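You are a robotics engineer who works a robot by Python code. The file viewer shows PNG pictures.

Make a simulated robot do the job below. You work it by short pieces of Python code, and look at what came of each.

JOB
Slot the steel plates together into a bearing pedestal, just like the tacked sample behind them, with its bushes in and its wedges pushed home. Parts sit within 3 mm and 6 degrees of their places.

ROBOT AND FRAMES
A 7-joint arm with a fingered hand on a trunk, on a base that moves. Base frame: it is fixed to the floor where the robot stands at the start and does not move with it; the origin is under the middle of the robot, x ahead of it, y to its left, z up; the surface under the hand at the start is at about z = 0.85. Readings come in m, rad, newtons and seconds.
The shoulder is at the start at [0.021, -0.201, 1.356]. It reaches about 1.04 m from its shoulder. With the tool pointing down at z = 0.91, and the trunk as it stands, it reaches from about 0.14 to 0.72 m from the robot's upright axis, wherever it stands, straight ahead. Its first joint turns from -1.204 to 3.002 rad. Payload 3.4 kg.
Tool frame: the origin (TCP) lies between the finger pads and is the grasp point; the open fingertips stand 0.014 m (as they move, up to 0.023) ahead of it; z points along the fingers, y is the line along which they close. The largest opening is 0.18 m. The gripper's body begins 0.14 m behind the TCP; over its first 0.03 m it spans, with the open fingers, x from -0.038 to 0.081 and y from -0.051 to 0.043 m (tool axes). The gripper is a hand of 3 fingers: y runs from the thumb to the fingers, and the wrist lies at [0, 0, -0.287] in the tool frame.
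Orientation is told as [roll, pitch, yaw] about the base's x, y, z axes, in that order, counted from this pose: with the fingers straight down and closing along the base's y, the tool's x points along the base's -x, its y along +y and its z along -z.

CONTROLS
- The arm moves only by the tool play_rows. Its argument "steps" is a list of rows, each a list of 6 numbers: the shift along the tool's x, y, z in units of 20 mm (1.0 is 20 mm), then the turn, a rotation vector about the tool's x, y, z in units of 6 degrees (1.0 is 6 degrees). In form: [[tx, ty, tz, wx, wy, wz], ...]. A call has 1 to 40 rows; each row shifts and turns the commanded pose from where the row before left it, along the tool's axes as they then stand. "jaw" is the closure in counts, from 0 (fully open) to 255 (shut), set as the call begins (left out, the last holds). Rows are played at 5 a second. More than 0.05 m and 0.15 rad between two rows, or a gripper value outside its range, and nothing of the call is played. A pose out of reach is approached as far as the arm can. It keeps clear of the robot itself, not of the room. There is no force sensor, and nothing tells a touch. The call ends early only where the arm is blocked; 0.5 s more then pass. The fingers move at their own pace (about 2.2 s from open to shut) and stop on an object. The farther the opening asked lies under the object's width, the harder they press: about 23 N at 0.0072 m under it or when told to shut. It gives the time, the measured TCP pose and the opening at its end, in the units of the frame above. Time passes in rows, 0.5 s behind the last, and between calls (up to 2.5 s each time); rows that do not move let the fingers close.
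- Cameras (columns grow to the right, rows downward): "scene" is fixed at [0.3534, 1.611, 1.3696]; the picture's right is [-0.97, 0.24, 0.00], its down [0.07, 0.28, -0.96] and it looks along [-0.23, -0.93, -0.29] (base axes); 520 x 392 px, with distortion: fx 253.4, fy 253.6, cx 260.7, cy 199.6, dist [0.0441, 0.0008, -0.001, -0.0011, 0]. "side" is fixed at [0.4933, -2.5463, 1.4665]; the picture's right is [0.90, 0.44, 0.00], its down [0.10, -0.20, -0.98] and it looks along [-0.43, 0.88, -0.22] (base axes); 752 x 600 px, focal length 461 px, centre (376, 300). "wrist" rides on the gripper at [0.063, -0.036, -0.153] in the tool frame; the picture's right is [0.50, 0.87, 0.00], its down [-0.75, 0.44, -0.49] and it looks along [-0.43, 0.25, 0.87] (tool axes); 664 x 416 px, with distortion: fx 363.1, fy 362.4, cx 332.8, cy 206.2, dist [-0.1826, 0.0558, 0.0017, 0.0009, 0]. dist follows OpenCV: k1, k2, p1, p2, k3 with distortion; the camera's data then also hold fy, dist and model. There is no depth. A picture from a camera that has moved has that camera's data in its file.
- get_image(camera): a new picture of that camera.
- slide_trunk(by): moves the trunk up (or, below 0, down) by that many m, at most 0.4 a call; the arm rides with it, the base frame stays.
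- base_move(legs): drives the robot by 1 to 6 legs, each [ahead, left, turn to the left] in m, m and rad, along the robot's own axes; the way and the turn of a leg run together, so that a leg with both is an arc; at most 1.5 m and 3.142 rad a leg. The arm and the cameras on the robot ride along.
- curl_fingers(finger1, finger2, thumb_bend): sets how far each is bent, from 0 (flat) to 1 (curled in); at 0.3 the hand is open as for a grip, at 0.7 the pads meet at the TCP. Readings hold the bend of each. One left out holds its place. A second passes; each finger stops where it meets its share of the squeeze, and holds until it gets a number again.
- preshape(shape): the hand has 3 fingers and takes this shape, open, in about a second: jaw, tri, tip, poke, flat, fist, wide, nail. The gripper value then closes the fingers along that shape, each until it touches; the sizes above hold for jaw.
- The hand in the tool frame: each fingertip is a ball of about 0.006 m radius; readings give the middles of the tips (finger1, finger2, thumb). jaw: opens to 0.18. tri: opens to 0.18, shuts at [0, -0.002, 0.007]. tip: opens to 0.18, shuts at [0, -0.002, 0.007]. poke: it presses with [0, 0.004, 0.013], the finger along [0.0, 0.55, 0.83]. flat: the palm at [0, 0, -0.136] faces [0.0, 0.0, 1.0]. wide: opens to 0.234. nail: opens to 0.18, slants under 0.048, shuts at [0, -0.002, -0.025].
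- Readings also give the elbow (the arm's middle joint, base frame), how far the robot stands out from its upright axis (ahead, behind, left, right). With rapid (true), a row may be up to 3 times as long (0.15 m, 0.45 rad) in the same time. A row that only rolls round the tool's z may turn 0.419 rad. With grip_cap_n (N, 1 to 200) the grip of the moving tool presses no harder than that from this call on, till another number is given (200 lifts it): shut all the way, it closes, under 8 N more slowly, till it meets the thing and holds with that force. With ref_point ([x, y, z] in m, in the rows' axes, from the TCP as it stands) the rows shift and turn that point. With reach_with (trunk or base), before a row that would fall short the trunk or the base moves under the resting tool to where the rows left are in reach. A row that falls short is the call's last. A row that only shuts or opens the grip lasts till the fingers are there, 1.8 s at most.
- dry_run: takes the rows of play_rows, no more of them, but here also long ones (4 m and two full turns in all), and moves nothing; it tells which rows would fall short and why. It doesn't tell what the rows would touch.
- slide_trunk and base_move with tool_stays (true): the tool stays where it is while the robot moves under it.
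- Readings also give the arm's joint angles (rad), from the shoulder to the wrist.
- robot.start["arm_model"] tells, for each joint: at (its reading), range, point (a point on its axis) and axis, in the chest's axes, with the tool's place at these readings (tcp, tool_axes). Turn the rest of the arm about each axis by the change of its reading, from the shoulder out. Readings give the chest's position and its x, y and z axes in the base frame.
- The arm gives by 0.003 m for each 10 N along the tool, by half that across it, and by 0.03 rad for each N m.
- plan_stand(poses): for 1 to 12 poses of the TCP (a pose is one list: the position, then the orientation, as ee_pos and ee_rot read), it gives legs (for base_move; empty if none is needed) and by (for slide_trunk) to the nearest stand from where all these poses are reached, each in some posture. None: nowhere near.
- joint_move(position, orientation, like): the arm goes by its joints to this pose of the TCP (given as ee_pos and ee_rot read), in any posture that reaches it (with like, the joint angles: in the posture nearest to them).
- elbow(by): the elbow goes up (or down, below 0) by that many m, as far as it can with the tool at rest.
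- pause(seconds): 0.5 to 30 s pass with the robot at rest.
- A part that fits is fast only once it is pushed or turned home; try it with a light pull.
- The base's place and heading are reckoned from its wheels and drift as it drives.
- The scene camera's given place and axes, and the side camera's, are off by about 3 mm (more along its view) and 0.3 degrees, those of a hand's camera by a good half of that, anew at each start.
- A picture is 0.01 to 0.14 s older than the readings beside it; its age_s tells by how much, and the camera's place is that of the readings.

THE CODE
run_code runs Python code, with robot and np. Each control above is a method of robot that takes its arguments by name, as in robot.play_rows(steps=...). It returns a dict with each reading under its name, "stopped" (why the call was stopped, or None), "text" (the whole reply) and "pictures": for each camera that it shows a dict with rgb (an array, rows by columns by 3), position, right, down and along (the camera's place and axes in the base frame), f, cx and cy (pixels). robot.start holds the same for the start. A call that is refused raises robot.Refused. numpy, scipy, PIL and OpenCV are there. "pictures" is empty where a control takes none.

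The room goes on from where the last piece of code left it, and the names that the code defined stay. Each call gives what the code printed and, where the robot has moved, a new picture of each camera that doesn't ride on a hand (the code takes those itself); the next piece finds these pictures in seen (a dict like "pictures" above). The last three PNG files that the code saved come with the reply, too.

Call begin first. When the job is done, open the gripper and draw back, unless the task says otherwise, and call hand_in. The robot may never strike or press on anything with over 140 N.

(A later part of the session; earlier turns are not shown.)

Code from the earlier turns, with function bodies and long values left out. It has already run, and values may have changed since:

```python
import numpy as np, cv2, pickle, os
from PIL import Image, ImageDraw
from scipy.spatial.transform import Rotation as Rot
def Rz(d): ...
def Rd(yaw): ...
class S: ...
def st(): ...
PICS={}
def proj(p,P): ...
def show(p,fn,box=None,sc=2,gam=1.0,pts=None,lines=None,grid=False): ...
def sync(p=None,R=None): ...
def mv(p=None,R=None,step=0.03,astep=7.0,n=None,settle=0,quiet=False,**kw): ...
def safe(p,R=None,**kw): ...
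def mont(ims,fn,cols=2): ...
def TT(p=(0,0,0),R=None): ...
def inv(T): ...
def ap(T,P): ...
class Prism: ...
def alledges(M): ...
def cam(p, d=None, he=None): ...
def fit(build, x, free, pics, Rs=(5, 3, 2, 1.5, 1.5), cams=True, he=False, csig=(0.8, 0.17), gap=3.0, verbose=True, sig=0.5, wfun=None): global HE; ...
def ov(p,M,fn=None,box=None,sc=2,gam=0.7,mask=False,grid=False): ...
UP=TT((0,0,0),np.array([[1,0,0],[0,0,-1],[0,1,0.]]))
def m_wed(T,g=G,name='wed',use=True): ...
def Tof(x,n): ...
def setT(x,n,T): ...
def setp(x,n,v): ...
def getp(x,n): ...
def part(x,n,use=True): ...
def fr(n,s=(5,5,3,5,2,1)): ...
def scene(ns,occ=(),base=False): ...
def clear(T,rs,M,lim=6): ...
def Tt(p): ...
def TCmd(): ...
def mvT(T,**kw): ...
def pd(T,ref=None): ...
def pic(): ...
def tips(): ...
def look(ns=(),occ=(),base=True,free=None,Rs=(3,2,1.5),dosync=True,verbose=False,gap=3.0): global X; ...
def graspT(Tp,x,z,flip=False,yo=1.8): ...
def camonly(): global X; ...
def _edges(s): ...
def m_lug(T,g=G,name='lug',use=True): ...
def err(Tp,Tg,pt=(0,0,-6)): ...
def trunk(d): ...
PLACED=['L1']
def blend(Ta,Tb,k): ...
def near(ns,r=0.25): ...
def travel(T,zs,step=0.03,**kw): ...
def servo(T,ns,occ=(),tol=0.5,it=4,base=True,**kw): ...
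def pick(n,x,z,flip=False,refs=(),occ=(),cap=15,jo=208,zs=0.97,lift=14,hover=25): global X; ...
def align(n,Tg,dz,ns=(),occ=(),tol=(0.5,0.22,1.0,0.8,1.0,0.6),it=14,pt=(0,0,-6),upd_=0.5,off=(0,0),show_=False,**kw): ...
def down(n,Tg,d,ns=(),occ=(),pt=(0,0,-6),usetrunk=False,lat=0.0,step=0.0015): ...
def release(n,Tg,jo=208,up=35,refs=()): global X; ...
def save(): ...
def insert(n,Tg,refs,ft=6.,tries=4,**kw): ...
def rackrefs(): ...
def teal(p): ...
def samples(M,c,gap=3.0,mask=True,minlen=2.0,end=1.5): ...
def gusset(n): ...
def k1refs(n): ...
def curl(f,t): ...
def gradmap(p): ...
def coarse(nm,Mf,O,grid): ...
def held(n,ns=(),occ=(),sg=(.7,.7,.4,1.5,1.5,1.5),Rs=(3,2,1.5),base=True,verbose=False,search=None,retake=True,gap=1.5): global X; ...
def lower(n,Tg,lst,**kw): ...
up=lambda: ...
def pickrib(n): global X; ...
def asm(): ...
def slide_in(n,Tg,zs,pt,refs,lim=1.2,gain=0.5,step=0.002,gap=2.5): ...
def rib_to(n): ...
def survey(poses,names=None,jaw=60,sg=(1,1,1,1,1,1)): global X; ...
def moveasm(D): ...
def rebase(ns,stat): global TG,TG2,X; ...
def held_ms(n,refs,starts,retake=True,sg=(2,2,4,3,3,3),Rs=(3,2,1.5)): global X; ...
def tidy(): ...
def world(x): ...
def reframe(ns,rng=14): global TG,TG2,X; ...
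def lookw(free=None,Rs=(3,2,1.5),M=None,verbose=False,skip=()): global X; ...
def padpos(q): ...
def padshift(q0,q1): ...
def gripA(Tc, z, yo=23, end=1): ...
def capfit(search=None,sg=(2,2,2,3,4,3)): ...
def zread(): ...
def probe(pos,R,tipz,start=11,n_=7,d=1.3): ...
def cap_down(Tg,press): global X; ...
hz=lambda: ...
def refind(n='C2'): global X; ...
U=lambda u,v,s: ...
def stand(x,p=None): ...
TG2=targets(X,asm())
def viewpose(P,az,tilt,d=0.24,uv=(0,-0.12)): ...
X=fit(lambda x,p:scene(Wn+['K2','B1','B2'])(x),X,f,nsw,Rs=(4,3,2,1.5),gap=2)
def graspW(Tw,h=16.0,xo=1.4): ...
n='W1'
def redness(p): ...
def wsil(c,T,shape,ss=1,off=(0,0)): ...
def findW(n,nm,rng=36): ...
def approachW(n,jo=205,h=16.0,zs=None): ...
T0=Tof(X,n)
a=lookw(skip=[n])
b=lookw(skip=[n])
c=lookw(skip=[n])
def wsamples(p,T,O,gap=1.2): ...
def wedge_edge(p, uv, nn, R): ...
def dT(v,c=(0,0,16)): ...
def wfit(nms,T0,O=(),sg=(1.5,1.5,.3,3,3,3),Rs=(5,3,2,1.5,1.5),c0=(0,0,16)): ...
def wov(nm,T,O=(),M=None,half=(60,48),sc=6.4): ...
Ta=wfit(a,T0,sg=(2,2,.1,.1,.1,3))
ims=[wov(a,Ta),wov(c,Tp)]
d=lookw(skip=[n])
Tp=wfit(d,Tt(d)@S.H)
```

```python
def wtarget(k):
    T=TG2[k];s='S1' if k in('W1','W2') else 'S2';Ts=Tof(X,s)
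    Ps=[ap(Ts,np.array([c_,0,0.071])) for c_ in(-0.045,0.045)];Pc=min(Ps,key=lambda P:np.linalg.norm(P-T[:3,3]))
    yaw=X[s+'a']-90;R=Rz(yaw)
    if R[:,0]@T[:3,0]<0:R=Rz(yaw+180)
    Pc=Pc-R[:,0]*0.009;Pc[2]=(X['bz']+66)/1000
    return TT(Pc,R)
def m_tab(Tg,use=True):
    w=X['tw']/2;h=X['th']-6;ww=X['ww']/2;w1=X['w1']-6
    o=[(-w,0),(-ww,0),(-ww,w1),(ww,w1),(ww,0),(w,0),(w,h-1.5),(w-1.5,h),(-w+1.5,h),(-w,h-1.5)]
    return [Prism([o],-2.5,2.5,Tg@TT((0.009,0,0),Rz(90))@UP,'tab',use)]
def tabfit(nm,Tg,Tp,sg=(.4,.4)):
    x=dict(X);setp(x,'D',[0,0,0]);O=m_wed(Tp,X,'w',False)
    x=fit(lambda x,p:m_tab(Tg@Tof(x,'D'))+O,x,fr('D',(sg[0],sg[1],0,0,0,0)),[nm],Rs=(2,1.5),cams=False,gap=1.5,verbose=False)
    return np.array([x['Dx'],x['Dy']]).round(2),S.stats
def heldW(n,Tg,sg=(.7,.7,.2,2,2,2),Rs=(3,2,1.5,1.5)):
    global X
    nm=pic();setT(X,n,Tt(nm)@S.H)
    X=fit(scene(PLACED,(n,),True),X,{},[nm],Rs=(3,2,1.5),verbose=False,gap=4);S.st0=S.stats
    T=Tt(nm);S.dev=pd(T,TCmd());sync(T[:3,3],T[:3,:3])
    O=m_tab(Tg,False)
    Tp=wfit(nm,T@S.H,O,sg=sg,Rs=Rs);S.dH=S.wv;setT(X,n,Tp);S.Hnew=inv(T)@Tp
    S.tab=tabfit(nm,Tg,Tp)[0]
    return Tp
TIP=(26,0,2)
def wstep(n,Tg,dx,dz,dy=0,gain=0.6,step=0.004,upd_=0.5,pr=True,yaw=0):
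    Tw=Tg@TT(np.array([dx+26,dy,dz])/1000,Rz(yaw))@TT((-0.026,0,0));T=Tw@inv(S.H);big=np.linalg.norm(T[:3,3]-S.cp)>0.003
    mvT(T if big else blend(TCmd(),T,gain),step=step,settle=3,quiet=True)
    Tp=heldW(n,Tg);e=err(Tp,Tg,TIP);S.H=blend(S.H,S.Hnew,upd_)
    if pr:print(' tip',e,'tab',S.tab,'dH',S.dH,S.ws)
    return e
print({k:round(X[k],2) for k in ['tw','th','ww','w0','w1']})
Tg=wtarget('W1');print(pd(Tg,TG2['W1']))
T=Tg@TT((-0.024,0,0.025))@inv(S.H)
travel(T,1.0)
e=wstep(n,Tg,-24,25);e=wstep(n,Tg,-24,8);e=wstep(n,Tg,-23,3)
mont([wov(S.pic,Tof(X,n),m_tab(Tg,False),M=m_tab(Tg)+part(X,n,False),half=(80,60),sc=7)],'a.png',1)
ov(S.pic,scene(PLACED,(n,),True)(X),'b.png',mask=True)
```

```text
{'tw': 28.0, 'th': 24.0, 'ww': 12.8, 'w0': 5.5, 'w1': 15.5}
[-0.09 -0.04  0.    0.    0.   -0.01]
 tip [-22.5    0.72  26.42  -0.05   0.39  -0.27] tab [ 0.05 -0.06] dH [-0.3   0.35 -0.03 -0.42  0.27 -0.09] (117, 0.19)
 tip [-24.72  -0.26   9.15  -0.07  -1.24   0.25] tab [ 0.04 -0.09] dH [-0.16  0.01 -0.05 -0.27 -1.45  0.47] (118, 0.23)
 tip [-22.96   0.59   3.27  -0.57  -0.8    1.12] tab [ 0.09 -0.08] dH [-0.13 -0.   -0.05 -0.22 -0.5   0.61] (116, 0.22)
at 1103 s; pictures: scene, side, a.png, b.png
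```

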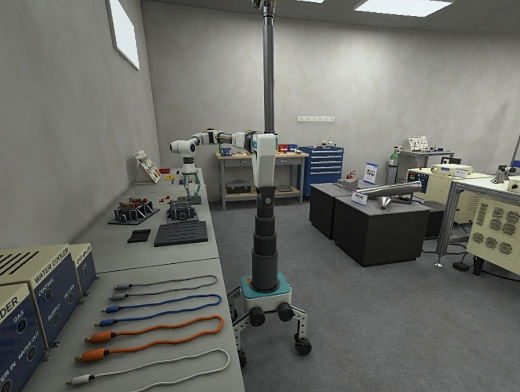

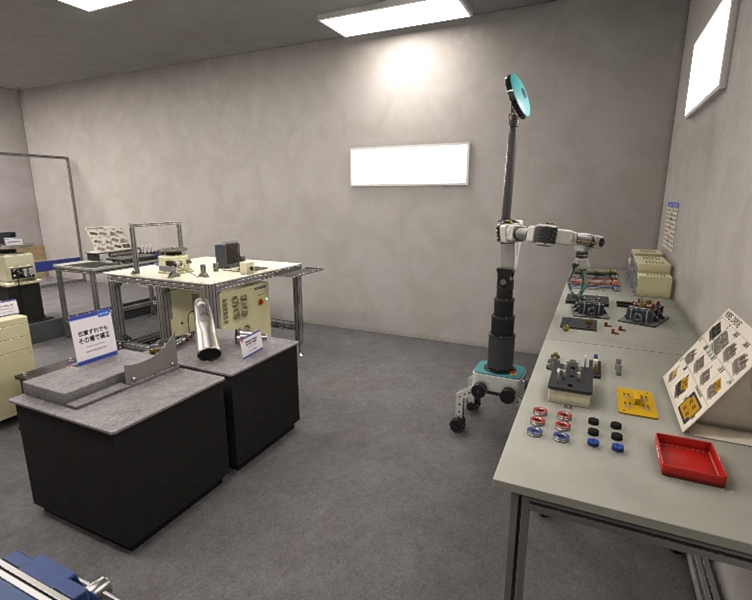

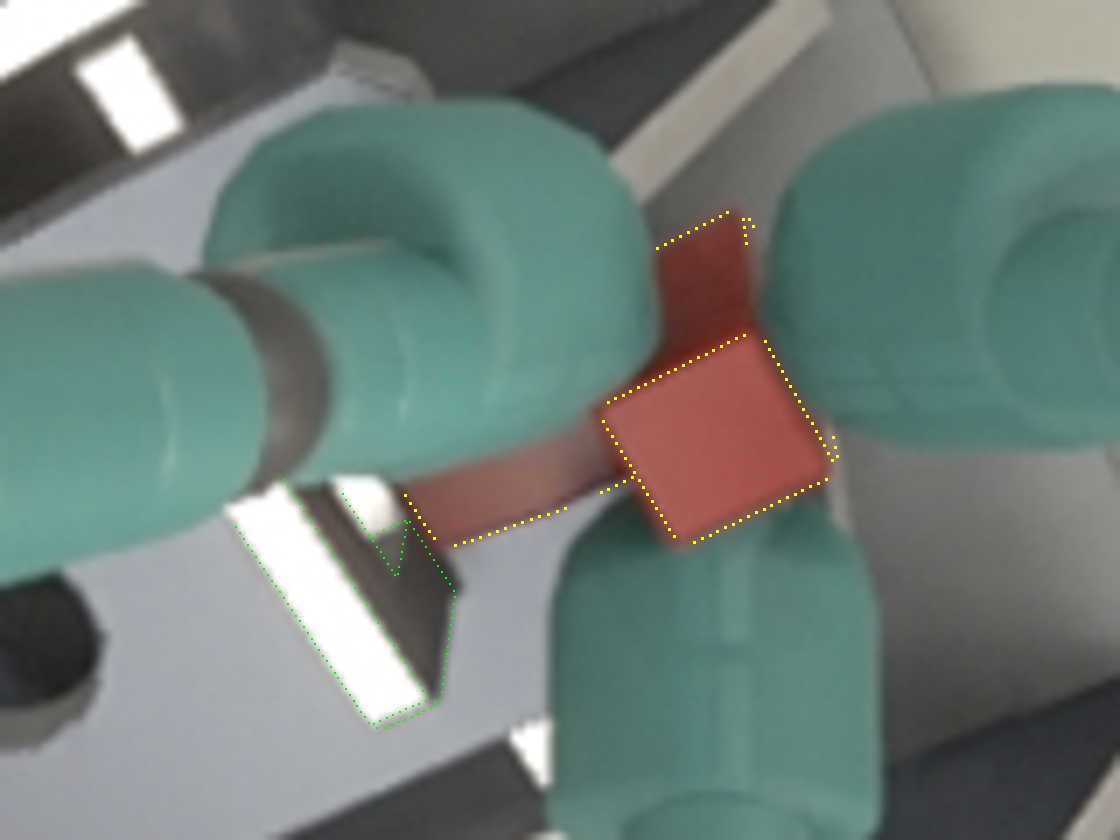

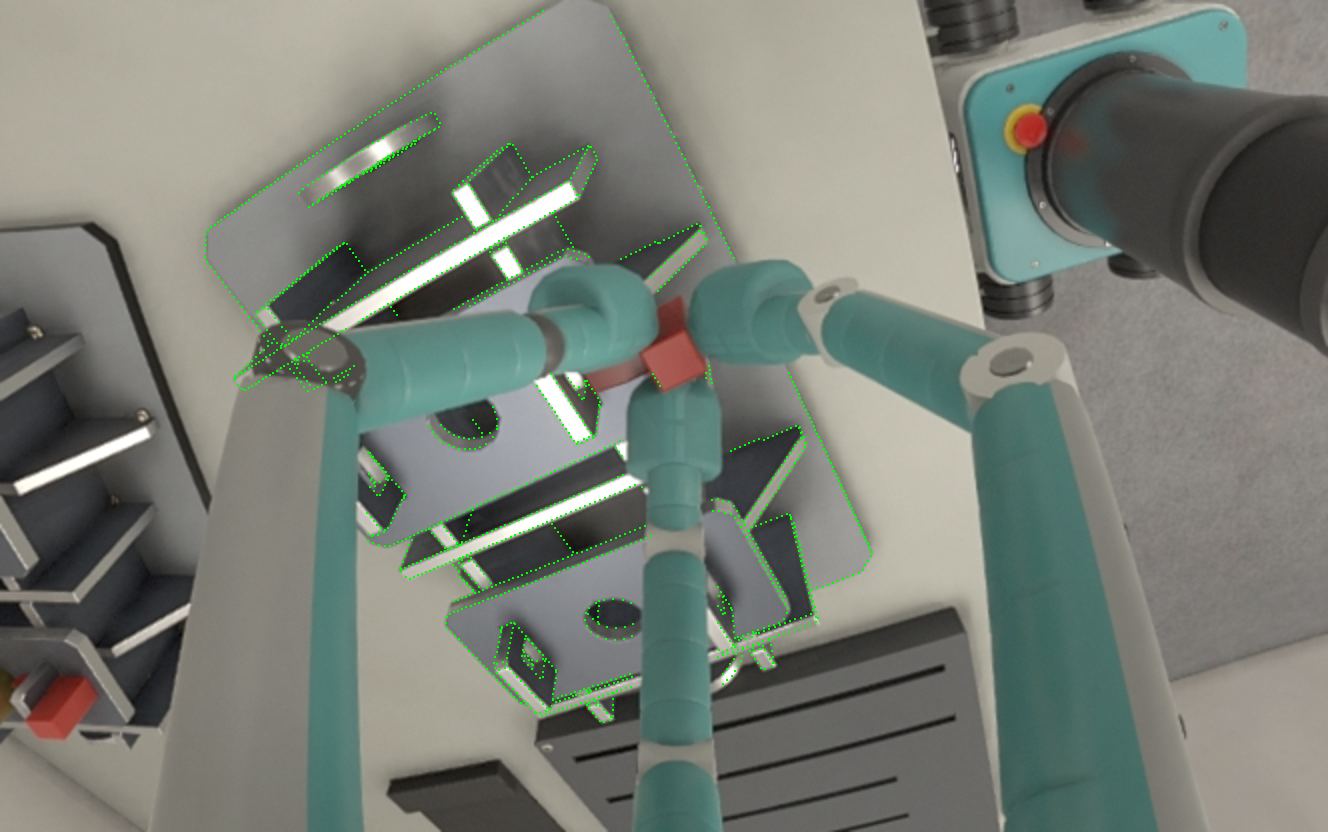

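```python
box=(280,140,370,205)
H0=inv(Tt(d))@wfit(d,Tt(d)@S.H);print(pd(S.H,H0),pd(S.Hnew,H0))
def wov2(nm,T,box,sc=8.5):
    p=PICS[nm];im=show(p,None,box,sc,1.0);dd=ImageDraw.Draw(im);Q,uv,nn,top=wsamples(p,T,[],gap=2.5)
    for a_,b_ in uv:
        x_=(a_+.5-box[0])*sc-.5;y_=(b_+.5-box[1])*sc-.5;dd.rectangle([x_-1,y_-1,x_+1,y_+1],fill=(255,255,0))
    return im
k=int(S.pic[1:])
mont([wov2(q,Tt(q)@H0,box) for q in (d,'p%03d'%(k-2),'p%03d'%(k-1),S.pic)],'a.png')
```

```text
[-0.09  0.03  0.03 -0.42 -0.81  0.49] [-0.09 -0.01  0.   -0.53 -1.06  0.79]
at 1103 s; pictures: a.png
```

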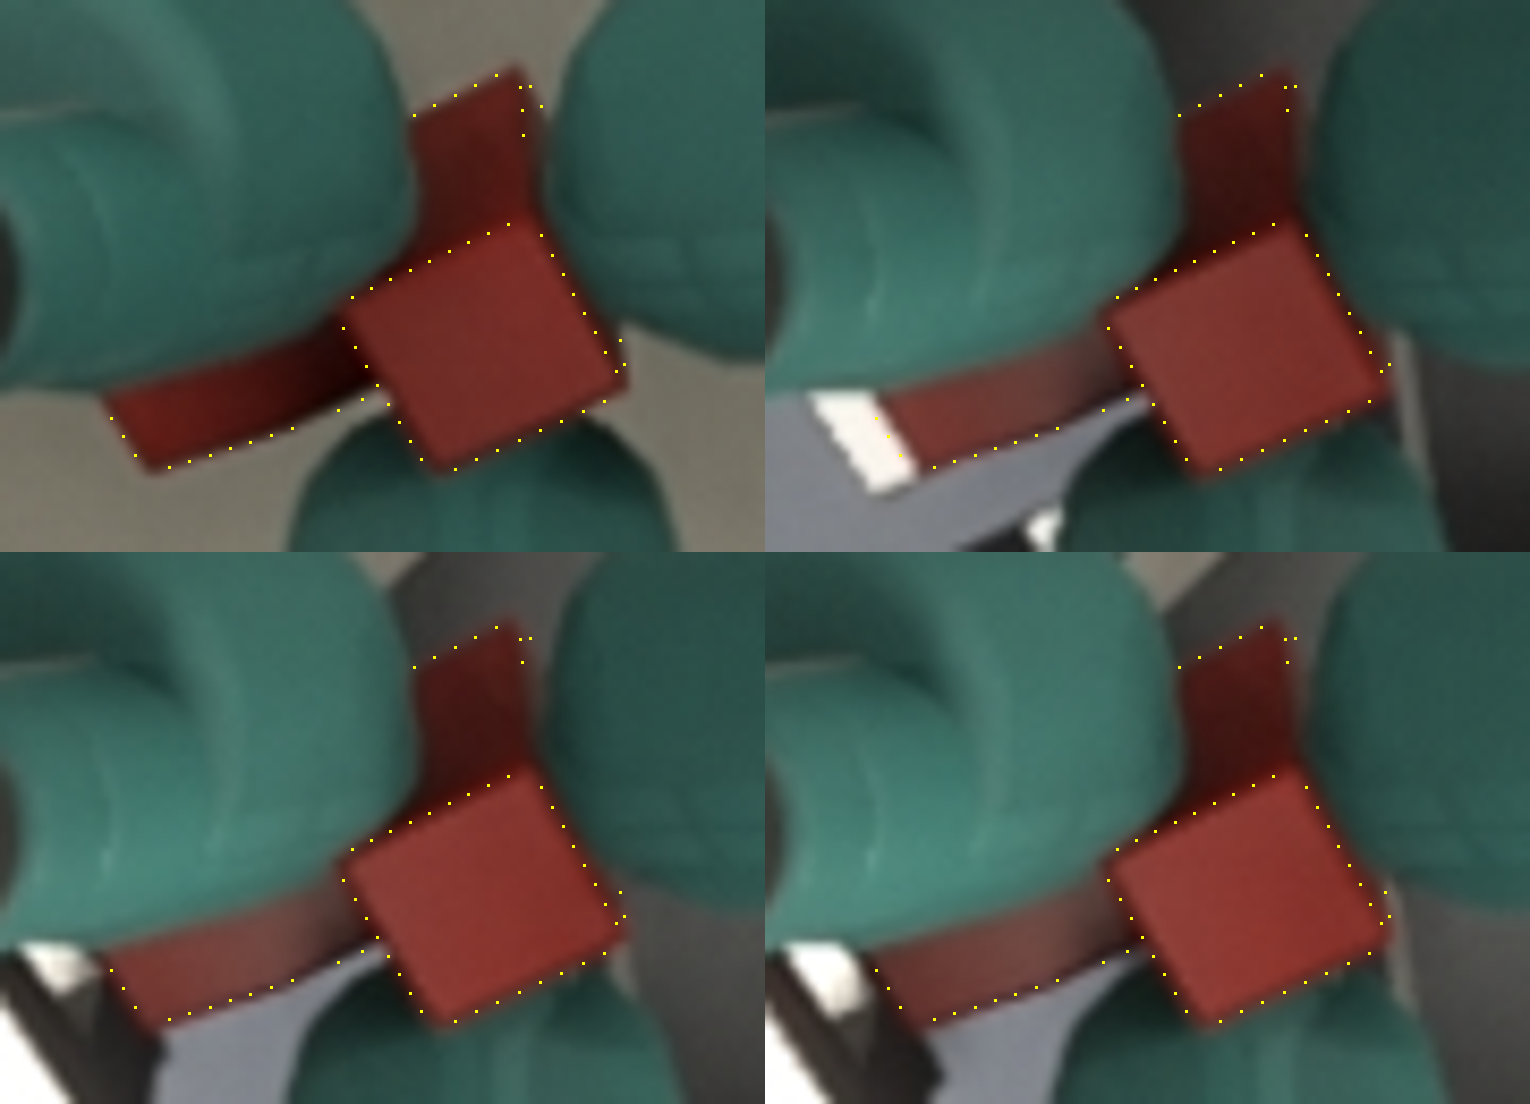

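```python
def walign(n,Tg,dx=-21.3,dz=1.3,dy=0.,it=12,toly=0.18):
    for i in range(it):
        e=wstep(n,Tg,dx,dz,dy,upd_=0.4,pr=False)
        if abs(e[1]-dy)<toly and abs(e[2]-dz)<0.8 and abs(e[0]-dx)<1.0 and abs(e[5])<1.0: print(' aligned',i,e,'tab',S.tab,'dH',S.dH);return True
    print(' not aligned',e);return False
def wadv(n,Tg,d,dz=1.0,lat=0.5,dy=0.):
    e=err(TCmd()@S.H,Tg,TIP)
    mv(S.cp+Tg[:3,:3]@np.array([d,-(e[1]-dy)*lat,-(e[2]-dz)*0.5])/1000,step=0.0015,settle=2,quiet=True)
    Tp=heldW(n,Tg,sg=(1,1,.2,3,3,3));e=err(Tp,Tg,TIP);print(' adv',d,e,'hand',err(TCmd()@S.H,Tg,TIP)[:3],'dH',S.dH,S.ws);return e
if walign(n,Tg,dy=-0.05):
    ims=[wov(S.pic,Tof(X,n),m_tab(Tg,False),M=m_tab(Tg)+part(X,n,False))]
    for d_ in (2.0,1.5):
        e=wadv(n,Tg,d_);ims.append(wov(S.pic,Tof(X,n),m_tab(Tg,False),M=m_tab(Tg)+part(X,n,False)))
        if np.abs(S.dH[3:]).max()>2.5 or np.abs(S.dH[:2]).max()>0.9:break
    mont(ims,'a.png')
```

```text
aligned 7 [-20.83  -0.05   0.93   0.11  -0.64  -0.35] tab [ 0.04 -0.15] dH [ 0.03  0.2  -0.02 -0.26 -0.09 -0.52]
 adv 2.0 [-19.53  -0.2    0.51   0.29   1.1    0.19] hand [-19.08  -0.44   1.29] dH [-0.05  0.12 -0.03  0.03  1.65  0.25] (117, 0.23)
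 adv 1.5 [-17.76   0.53   0.39   0.4    0.84   0.28] hand [-17.39   0.22   1.04] dH [-0.03  0.12 -0.03  0.15  1.37  0.34] (107, 0.21)
at 1113 s; pictures: scene, side, a.png
```

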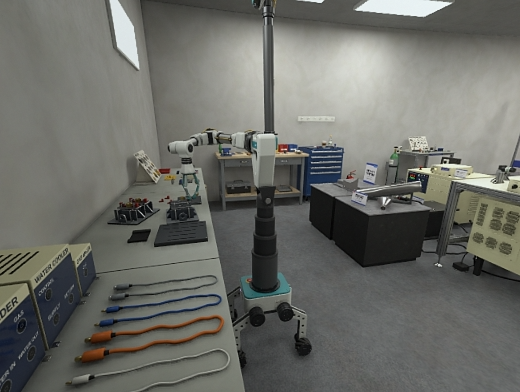

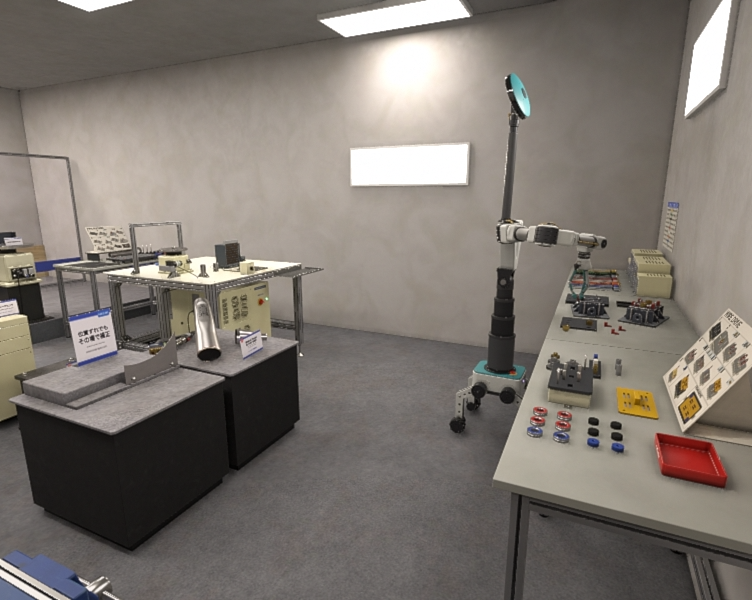

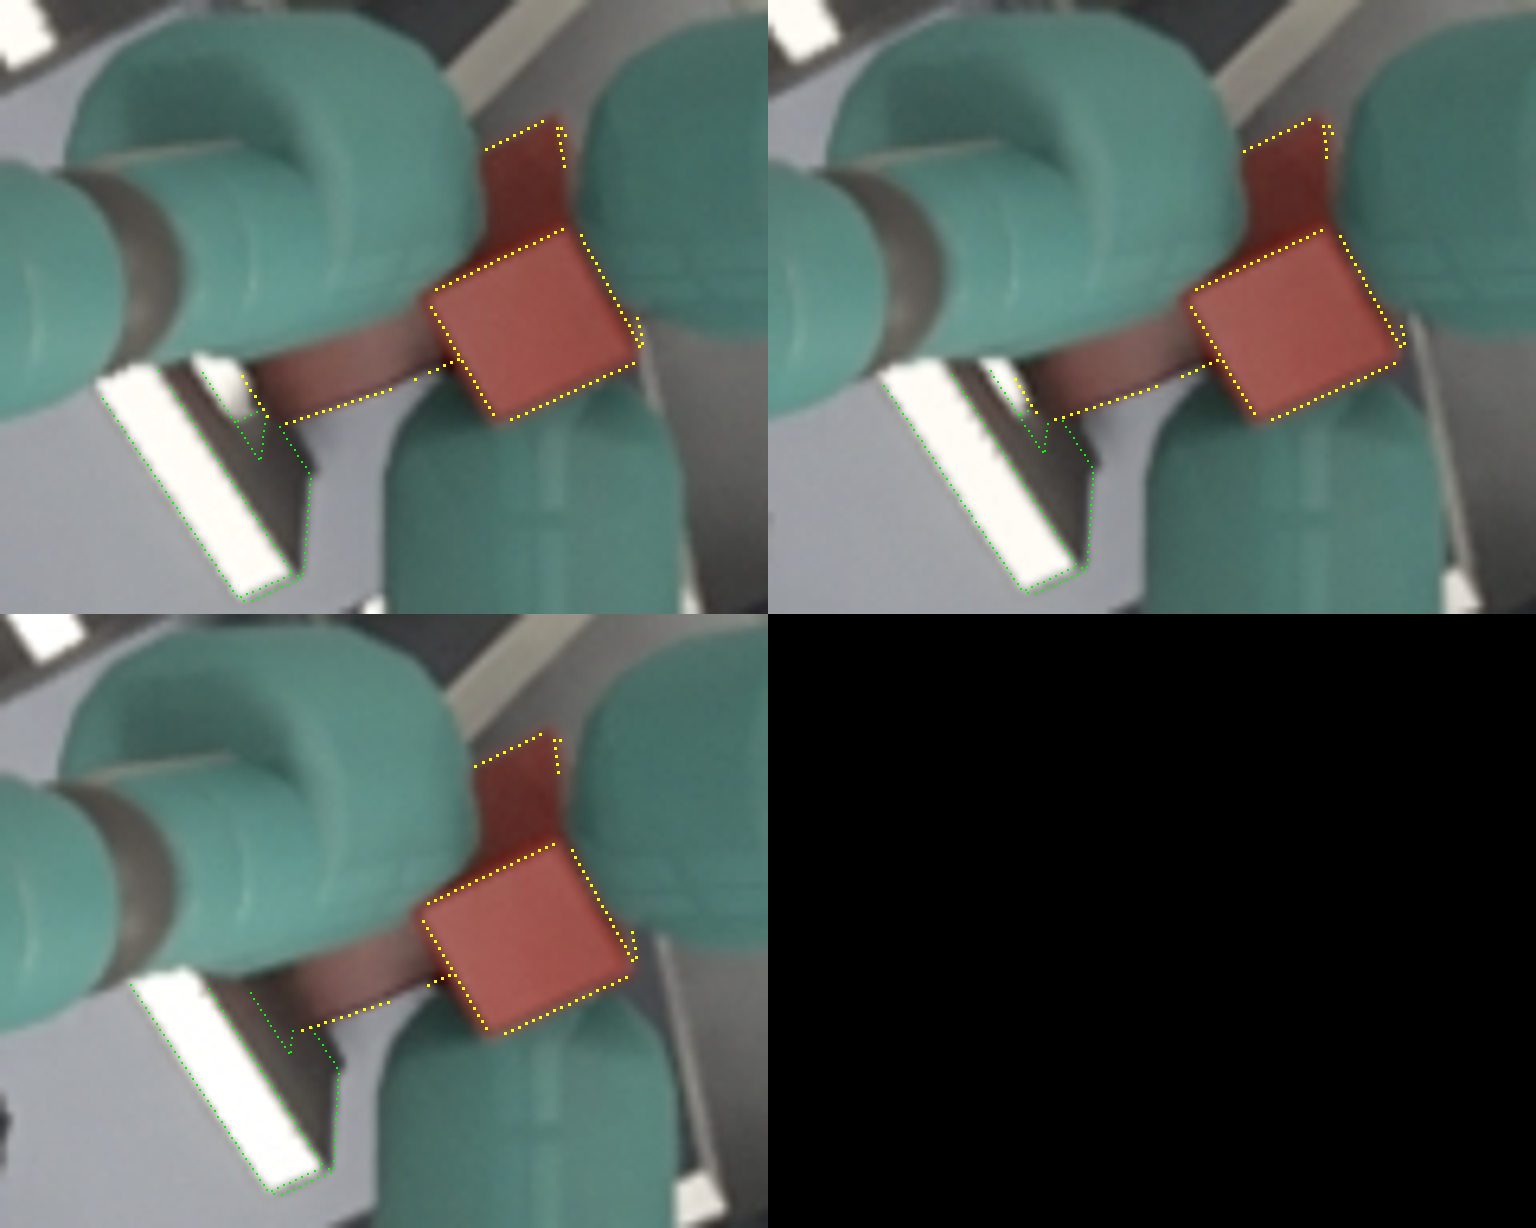

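```python
ims=[]
for d_ in (2.0,2.0,2.0):
    e=wadv(n,Tg,d_,dz=0.8,lat=0.4,dy=-0.1);ims.append(wov(S.pic,Tof(X,n),m_tab(Tg,False),M=m_tab(Tg)+part(X,n,False)));print(tips(),S.dev[:3],S.tab)
    if np.abs(S.dH[3:]).max()>3 or np.abs(S.dH[:2]).max()>0.9:break
mont(ims,'a.png')
```

```text
adv 2.0 [-16.     0.01   0.88   0.49   0.73  -0.31] hand [-15.7   -0.08   1.47] dH [-0.    0.14 -0.03  0.24  1.24 -0.25] (105, 0.2)
[[7.8, 5.1, 6.4], [-9.8, 5.7, 7.7], [0.0, -12.1, 7.8]] [ 0.35  0.04 -0.56] [ 0.04 -0.12]
 adv 2.0 [-13.95   0.48   0.07  -0.11   0.79  -0.3 ] hand [-13.58   0.55   0.7 ] dH [-0.04  0.13 -0.02 -0.33  1.34 -0.26] (103, 0.18)
[[7.8, 5.1, 6.4], [-9.8, 5.7, 7.7], [0.0, -12.1, 7.8]] [-0.44  0.46  0.47] [ 0.04 -0.08]
 adv 2.0 [-13.18   0.27  -0.39  -1.12   0.76   0.68] hand [-12.46   0.06   0.36] dH [-0.33  0.19 -0.02 -1.36  1.63  0.78] (101, 0.16)
[[9.0, 4.2, 6.6], [-9.8, 5.7, 7.7], [0.0, -12.1, 7.8]] [0.94 0.35 0.56] [ 0.04 -0.2 ]
at 1116 s; pictures: scene, side, a.png
```

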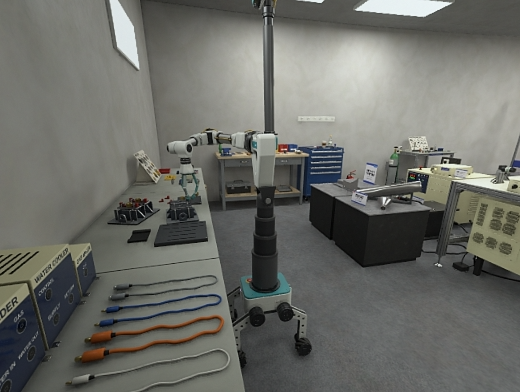

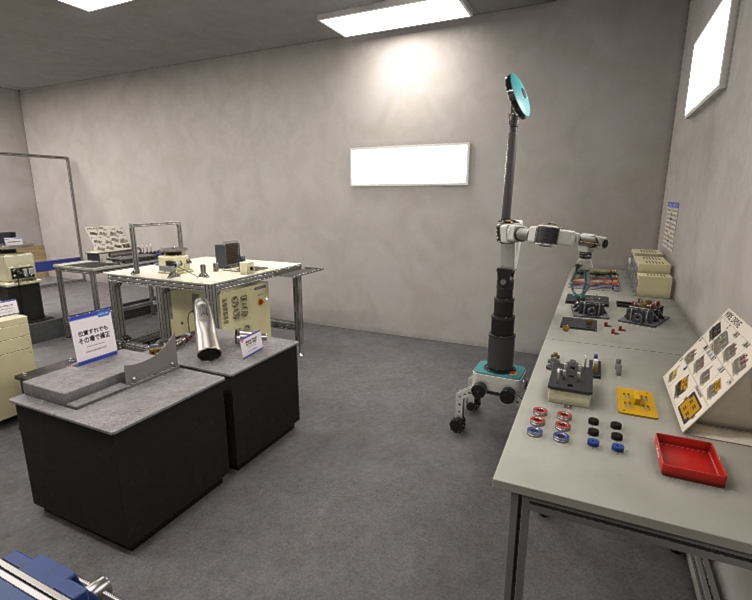

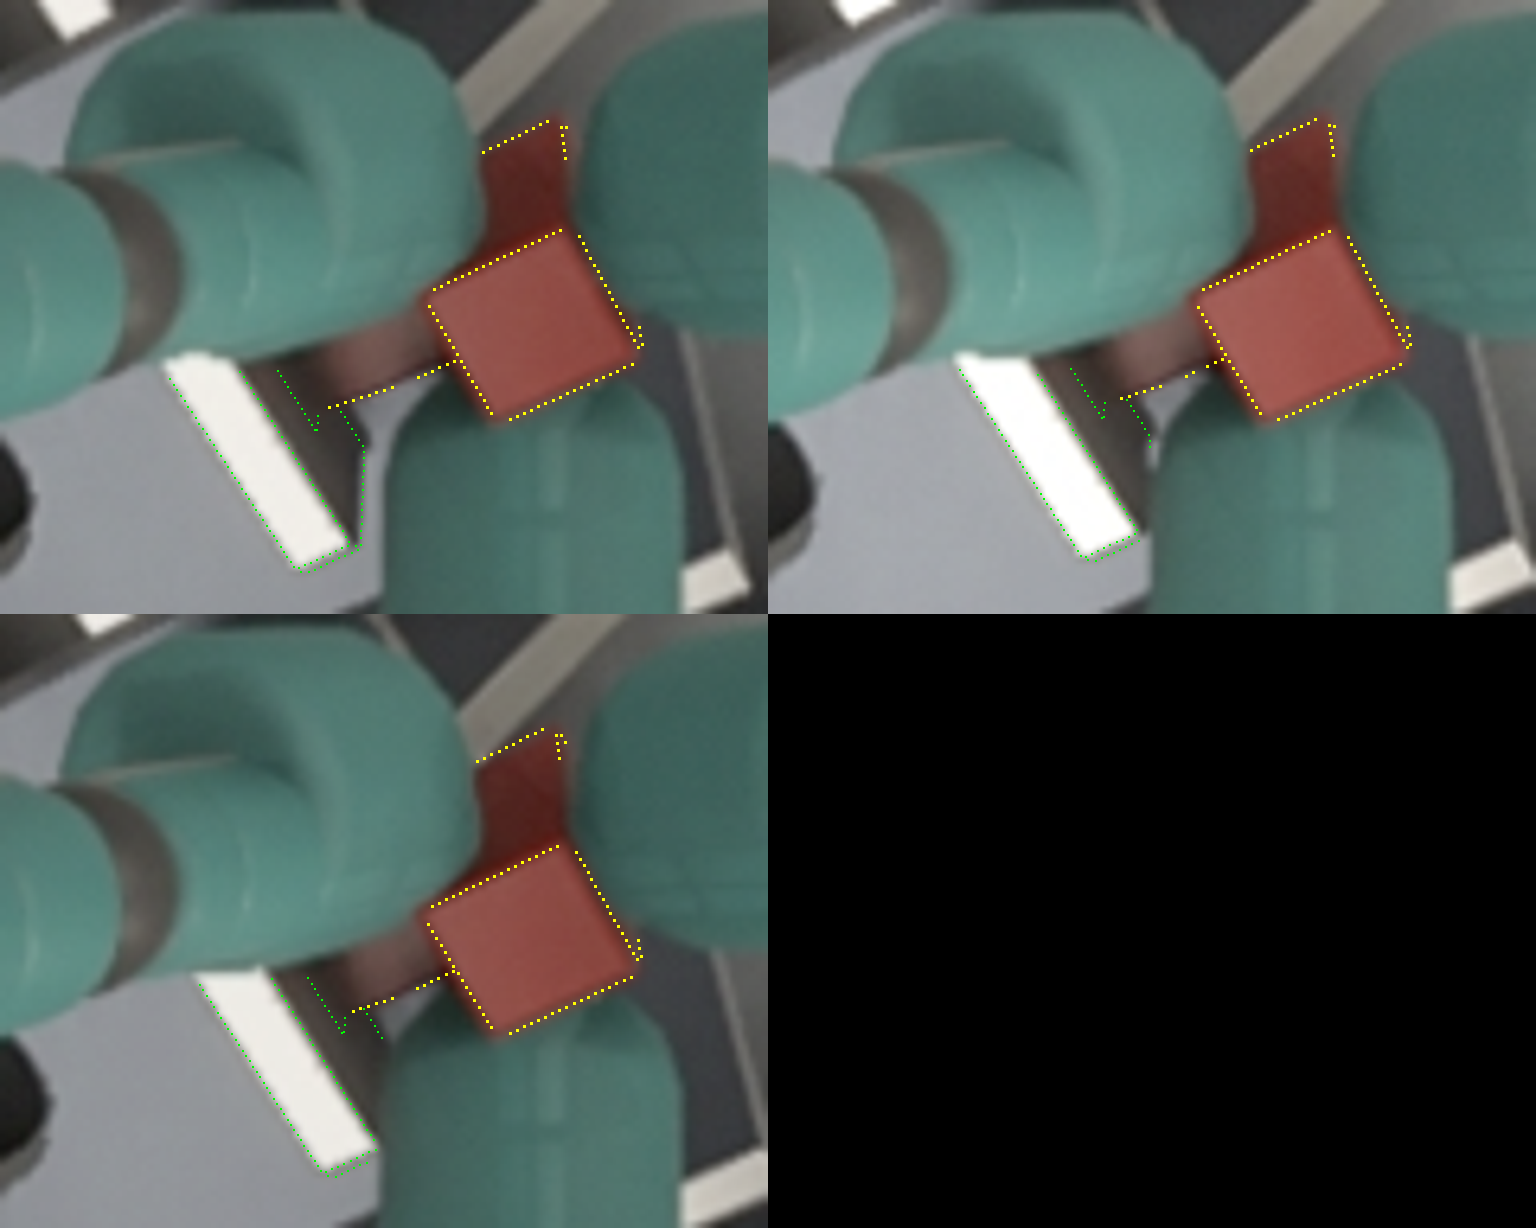

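```python
def lookW(n,Tg,sg=(2.5,.5,.05,.2,.3,2),Rs=(5,3,2,1.5,1.5),guess=None):
    """wedge lying on the cap"""
    global X
    nm=look([m for m in PLACED if m!=n],(n,),gap=4)
    e=err(Tof(X,n),Tg,(0,0,0));x0=e[0] if guess is None else guess
    O=m_tab(Tg,False);p=PICS[nm];c=cam(p)
    red=(redness(p)>0.45)&(p['rgb'][...,1]<p['rgb'][...,0]*0.66);W=np.where(red,1.,np.where(teal(p),0,-1.))
    def hs(T):
        P=np.array([(a,b,z_) for a in(-6,6) for b in(-6,6) for z_ in(12,22)])/1000;m=np.zeros(W.shape,np.uint8)
        cv2.fillConvexPoly(m,cv2.convexHull((proj(c,ap(T,P))*16).round().astype(np.int32)),1,shift=4);return W[m>0].sum()
    xs=np.arange(x0-6,min(x0+6,1.1),0.4);x0=xs[np.argmax([hs(Tg@TT((a/1000,0,0))) for a in xs])]
    Tp=wfit(nm,Tg@TT((x0/1000,0,0)),O,sg=sg,Rs=Rs,c0=(-x0+9,0,0));setT(X,n,Tp)
    return err(Tp,Tg,(0,0,0))
def f1pos(Tg):
    return ap(inv(Tg)@TCmd(),np.array(S.r['fingertips'])[0])*1000
def pushpose(Tg,xf,z=11.,r=41.):
    return Tg@TT(np.array([xf+r,0,z+7])/1000,Rd(30))
mv(jaw=222,settle=3,quiet=True)
e=lookW(n,Tg);print(e,S.ws,tips());ims=[wov(S.pic,Tof(X,n),m_tab(Tg,False),M=m_tab(Tg)+part(X,n,False))]
mv(jaw=160,settle=4,quiet=True)
e=lookW(n,Tg);print(e,S.ws,tips());ims.append(wov(S.pic,Tof(X,n),m_tab(Tg,False),M=m_tab(Tg)+part(X,n,False)))
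T=pushpose(Tg,e[0]-6-10);print(clear(T,41,world(X),8),clear(pushpose(Tg,-8),41,world(X),8))
mvT(T,step=0.005,settle=3,quiet=True)
e=lookW(n,Tg);print(e,S.ws,f1pos(Tg));ims.append(wov(S.pic,Tof(X,n),m_tab(Tg,False),M=m_tab(Tg)+part(X,n,False)))
mont(ims,'a.png');show(S.pic,'b.png',gam=0.7)
```

```text
[-13.78  -0.05  -0.02  -0.07  -0.04   0.47] (157, 0.25) [[15.0, 9.2, 6.6], [-14.5, 8.8, 8.3], [0.6, -17.6, 7.5]]
[-13.7   -0.07   0.02  -0.12   0.03   1.37] (193, 0.28) [[33.8, 20.6, 7.3], [-34.7, 20.1, 8.1], [-0.1, -40.7, 6.7]]
{'f1:W1': 3.8, 'f2:C1': 7.3, 'th:C1': 7.2} {'f1:C1': 3.1, 'f1:W1': -5.8, 'f2:C1': 7.2, 'th:C1': 7.3}
[-13.85   0.04  -0.13  -0.09  -0.33   0.83] (206, 0.26) [-29.7542   1.2872  11.3326]
at 1121 s; pictures: scene, side, a.png, b.png
```

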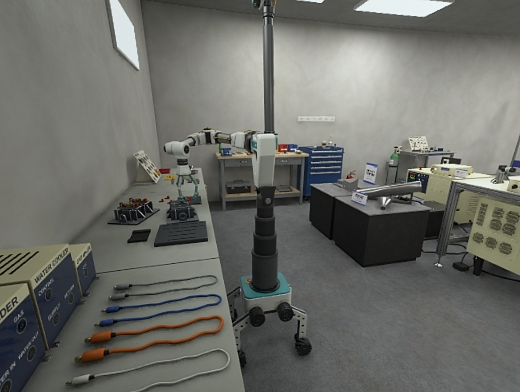

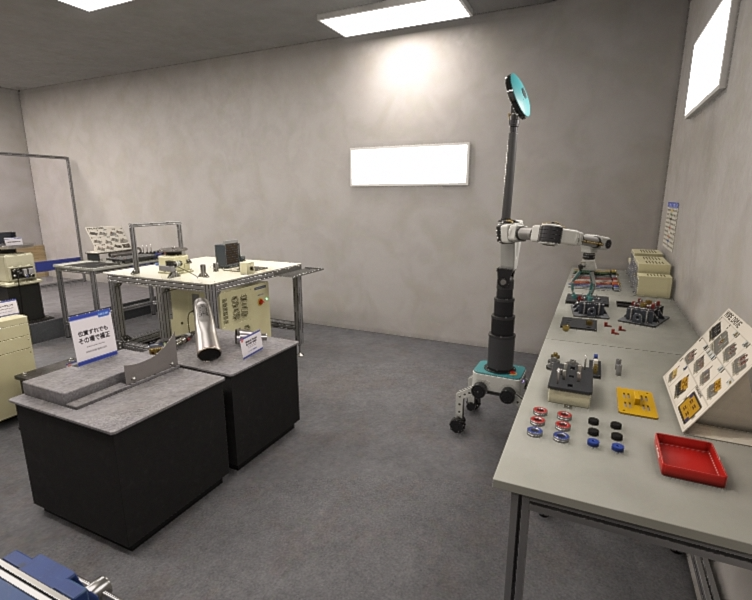

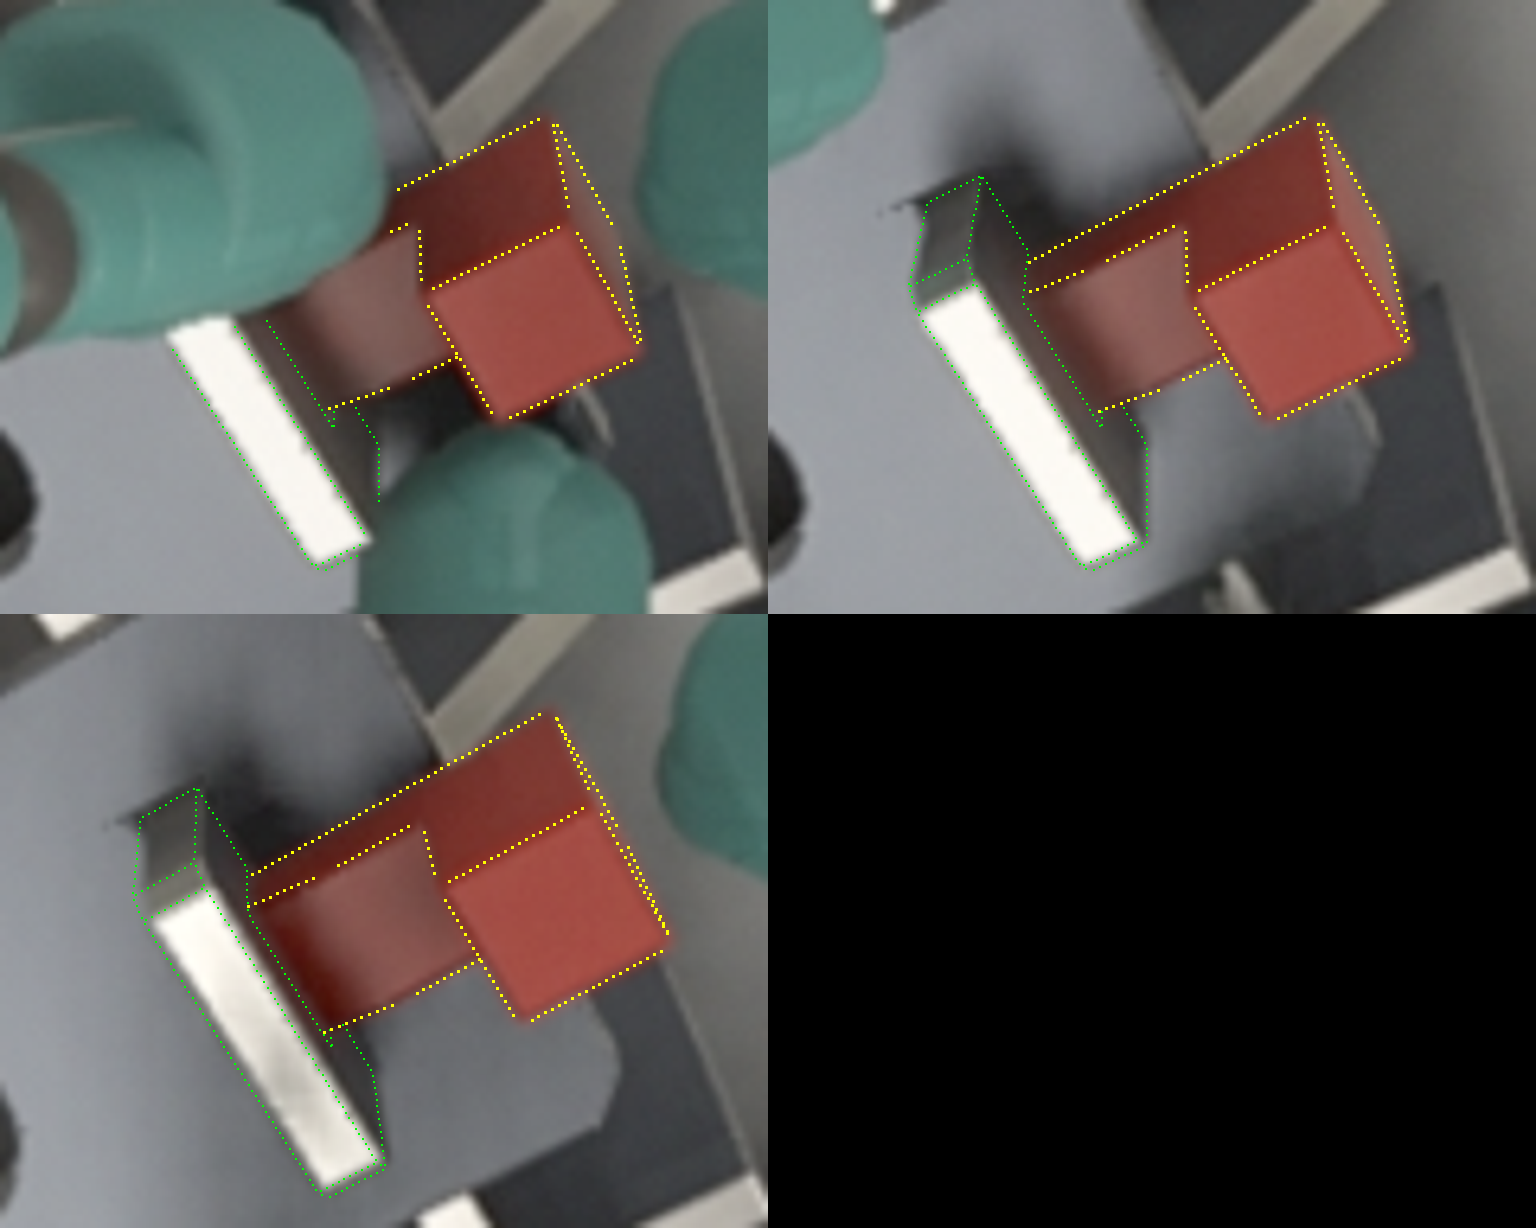

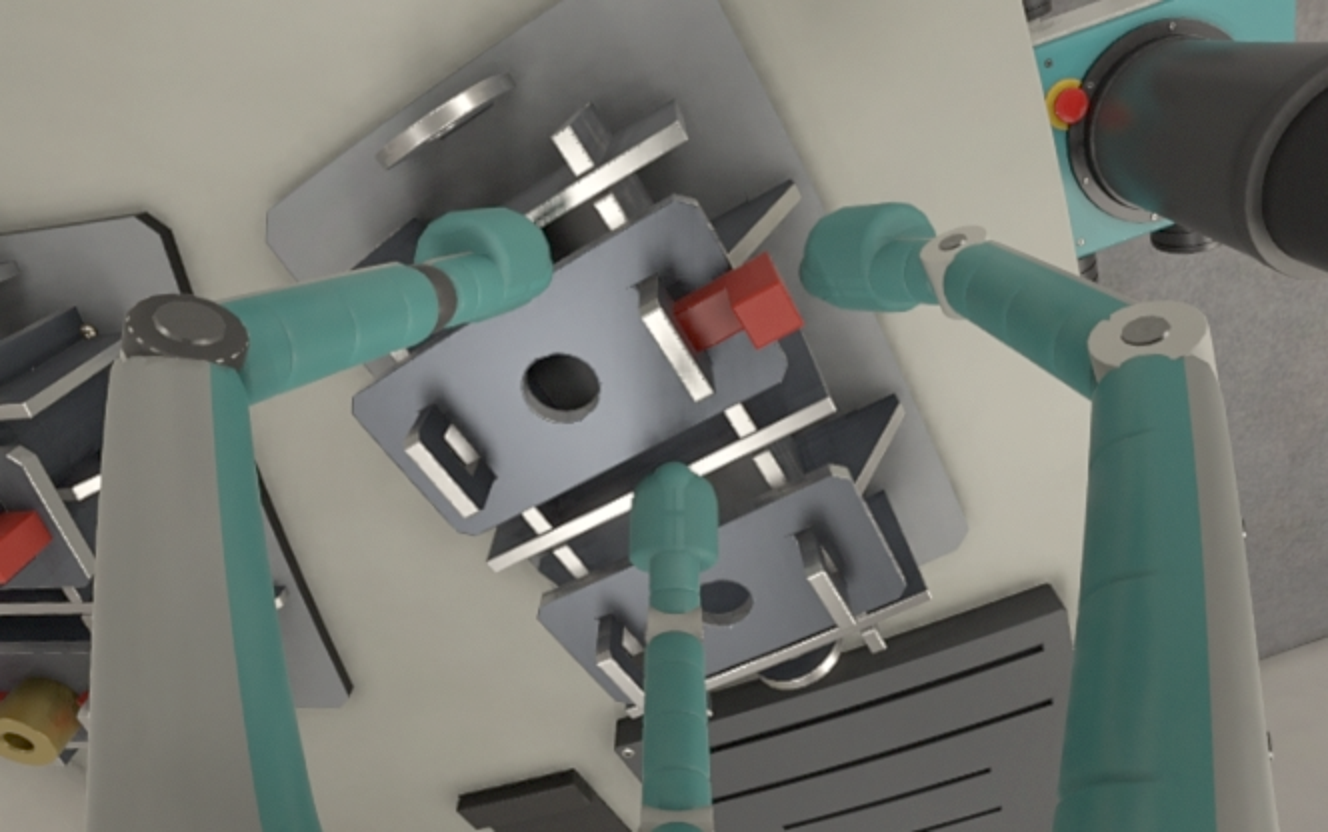

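```python
def pushstep(n,Tg,d,z=11.):
    h=err(TCmd(),pushpose(Tg,0,z),(0,0,0));hp=ap(inv(Tg),S.cp)*1000
    mv(S.cp+Tg[:3,:3]@np.array([d,-hp[1]*0.5,-(hp[2]-z-7)*0.5])/1000,step=0.0015,settle=2,quiet=True)
    x0=err(Tof(X,n),Tg,(0,0,0))[0];xf=hp[0]+d-40.5
    e=lookW(n,Tg,guess=min(max(x0,xf+11.5),0));hp=ap(inv(Tg),S.cp)*1000
    print(' push',d,'wedge',e,'hand',(hp-[40.5,0,7]).round(1),'f1',f1pos(Tg).round(1),'lag %.1f'%(hp[0]-40.5+12-e[0]),S.ws);return e,hp[0]-40.5+12-e[0]
ims=[]
for d_ in (6,3,3,3,2,2):
    e,lag=pushstep(n,Tg,d_);ims.append(wov(S.pic,Tof(X,n),m_tab(Tg,False),M=m_tab(Tg)+part(X,n,False),sc=4.3))
    if lag>3.5:break
mont(ims,'a.png',3)
```

```text
push 6 wedge [-11.77   0.03  -0.04  -0.13  -0.12   0.49] hand [-24.4  -0.3  11.2] f1 [-23.5   0.8  11.3] lag -0.6 (167, 0.27)
 push 3 wedge [-8.51  0.1  -0.04 -0.17 -0.15  0.19] hand [-21.2   0.1  11.7] f1 [-20.4   1.2  11.8] lag -0.7 (180, 0.23)
 push 3 wedge [-5.57 -0.2  -0.05 -0.18 -0.22  0.37] hand [-18.2  -0.2  11. ] f1 [-17.3   0.8  11. ] lag -0.6 (186, 0.28)
 push 3 wedge [-1.41 -0.09 -0.03 -0.17 -0.21 -0.1 ] hand [-14.   -0.2  11.6] f1 [-13.1   0.8  11.6] lag -0.6 (188, 0.21)
 push 2 wedge [ 0.36 -0.14 -0.02 -0.17 -0.15  0.12] hand [-12.3  -0.4  11. ] f1 [-11.4   0.6  11. ] lag -0.6 (187, 0.23)
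 push 2 wedge [ 0.65  0.06 -0.02 -0.18 -0.14  0.31] hand [-11.2  -0.4  10.9] f1 [-11.3  -0.7  10.9] lag 0.2 (182, 0.21)
at 1128 s; pictures: scene, side, a.png
```

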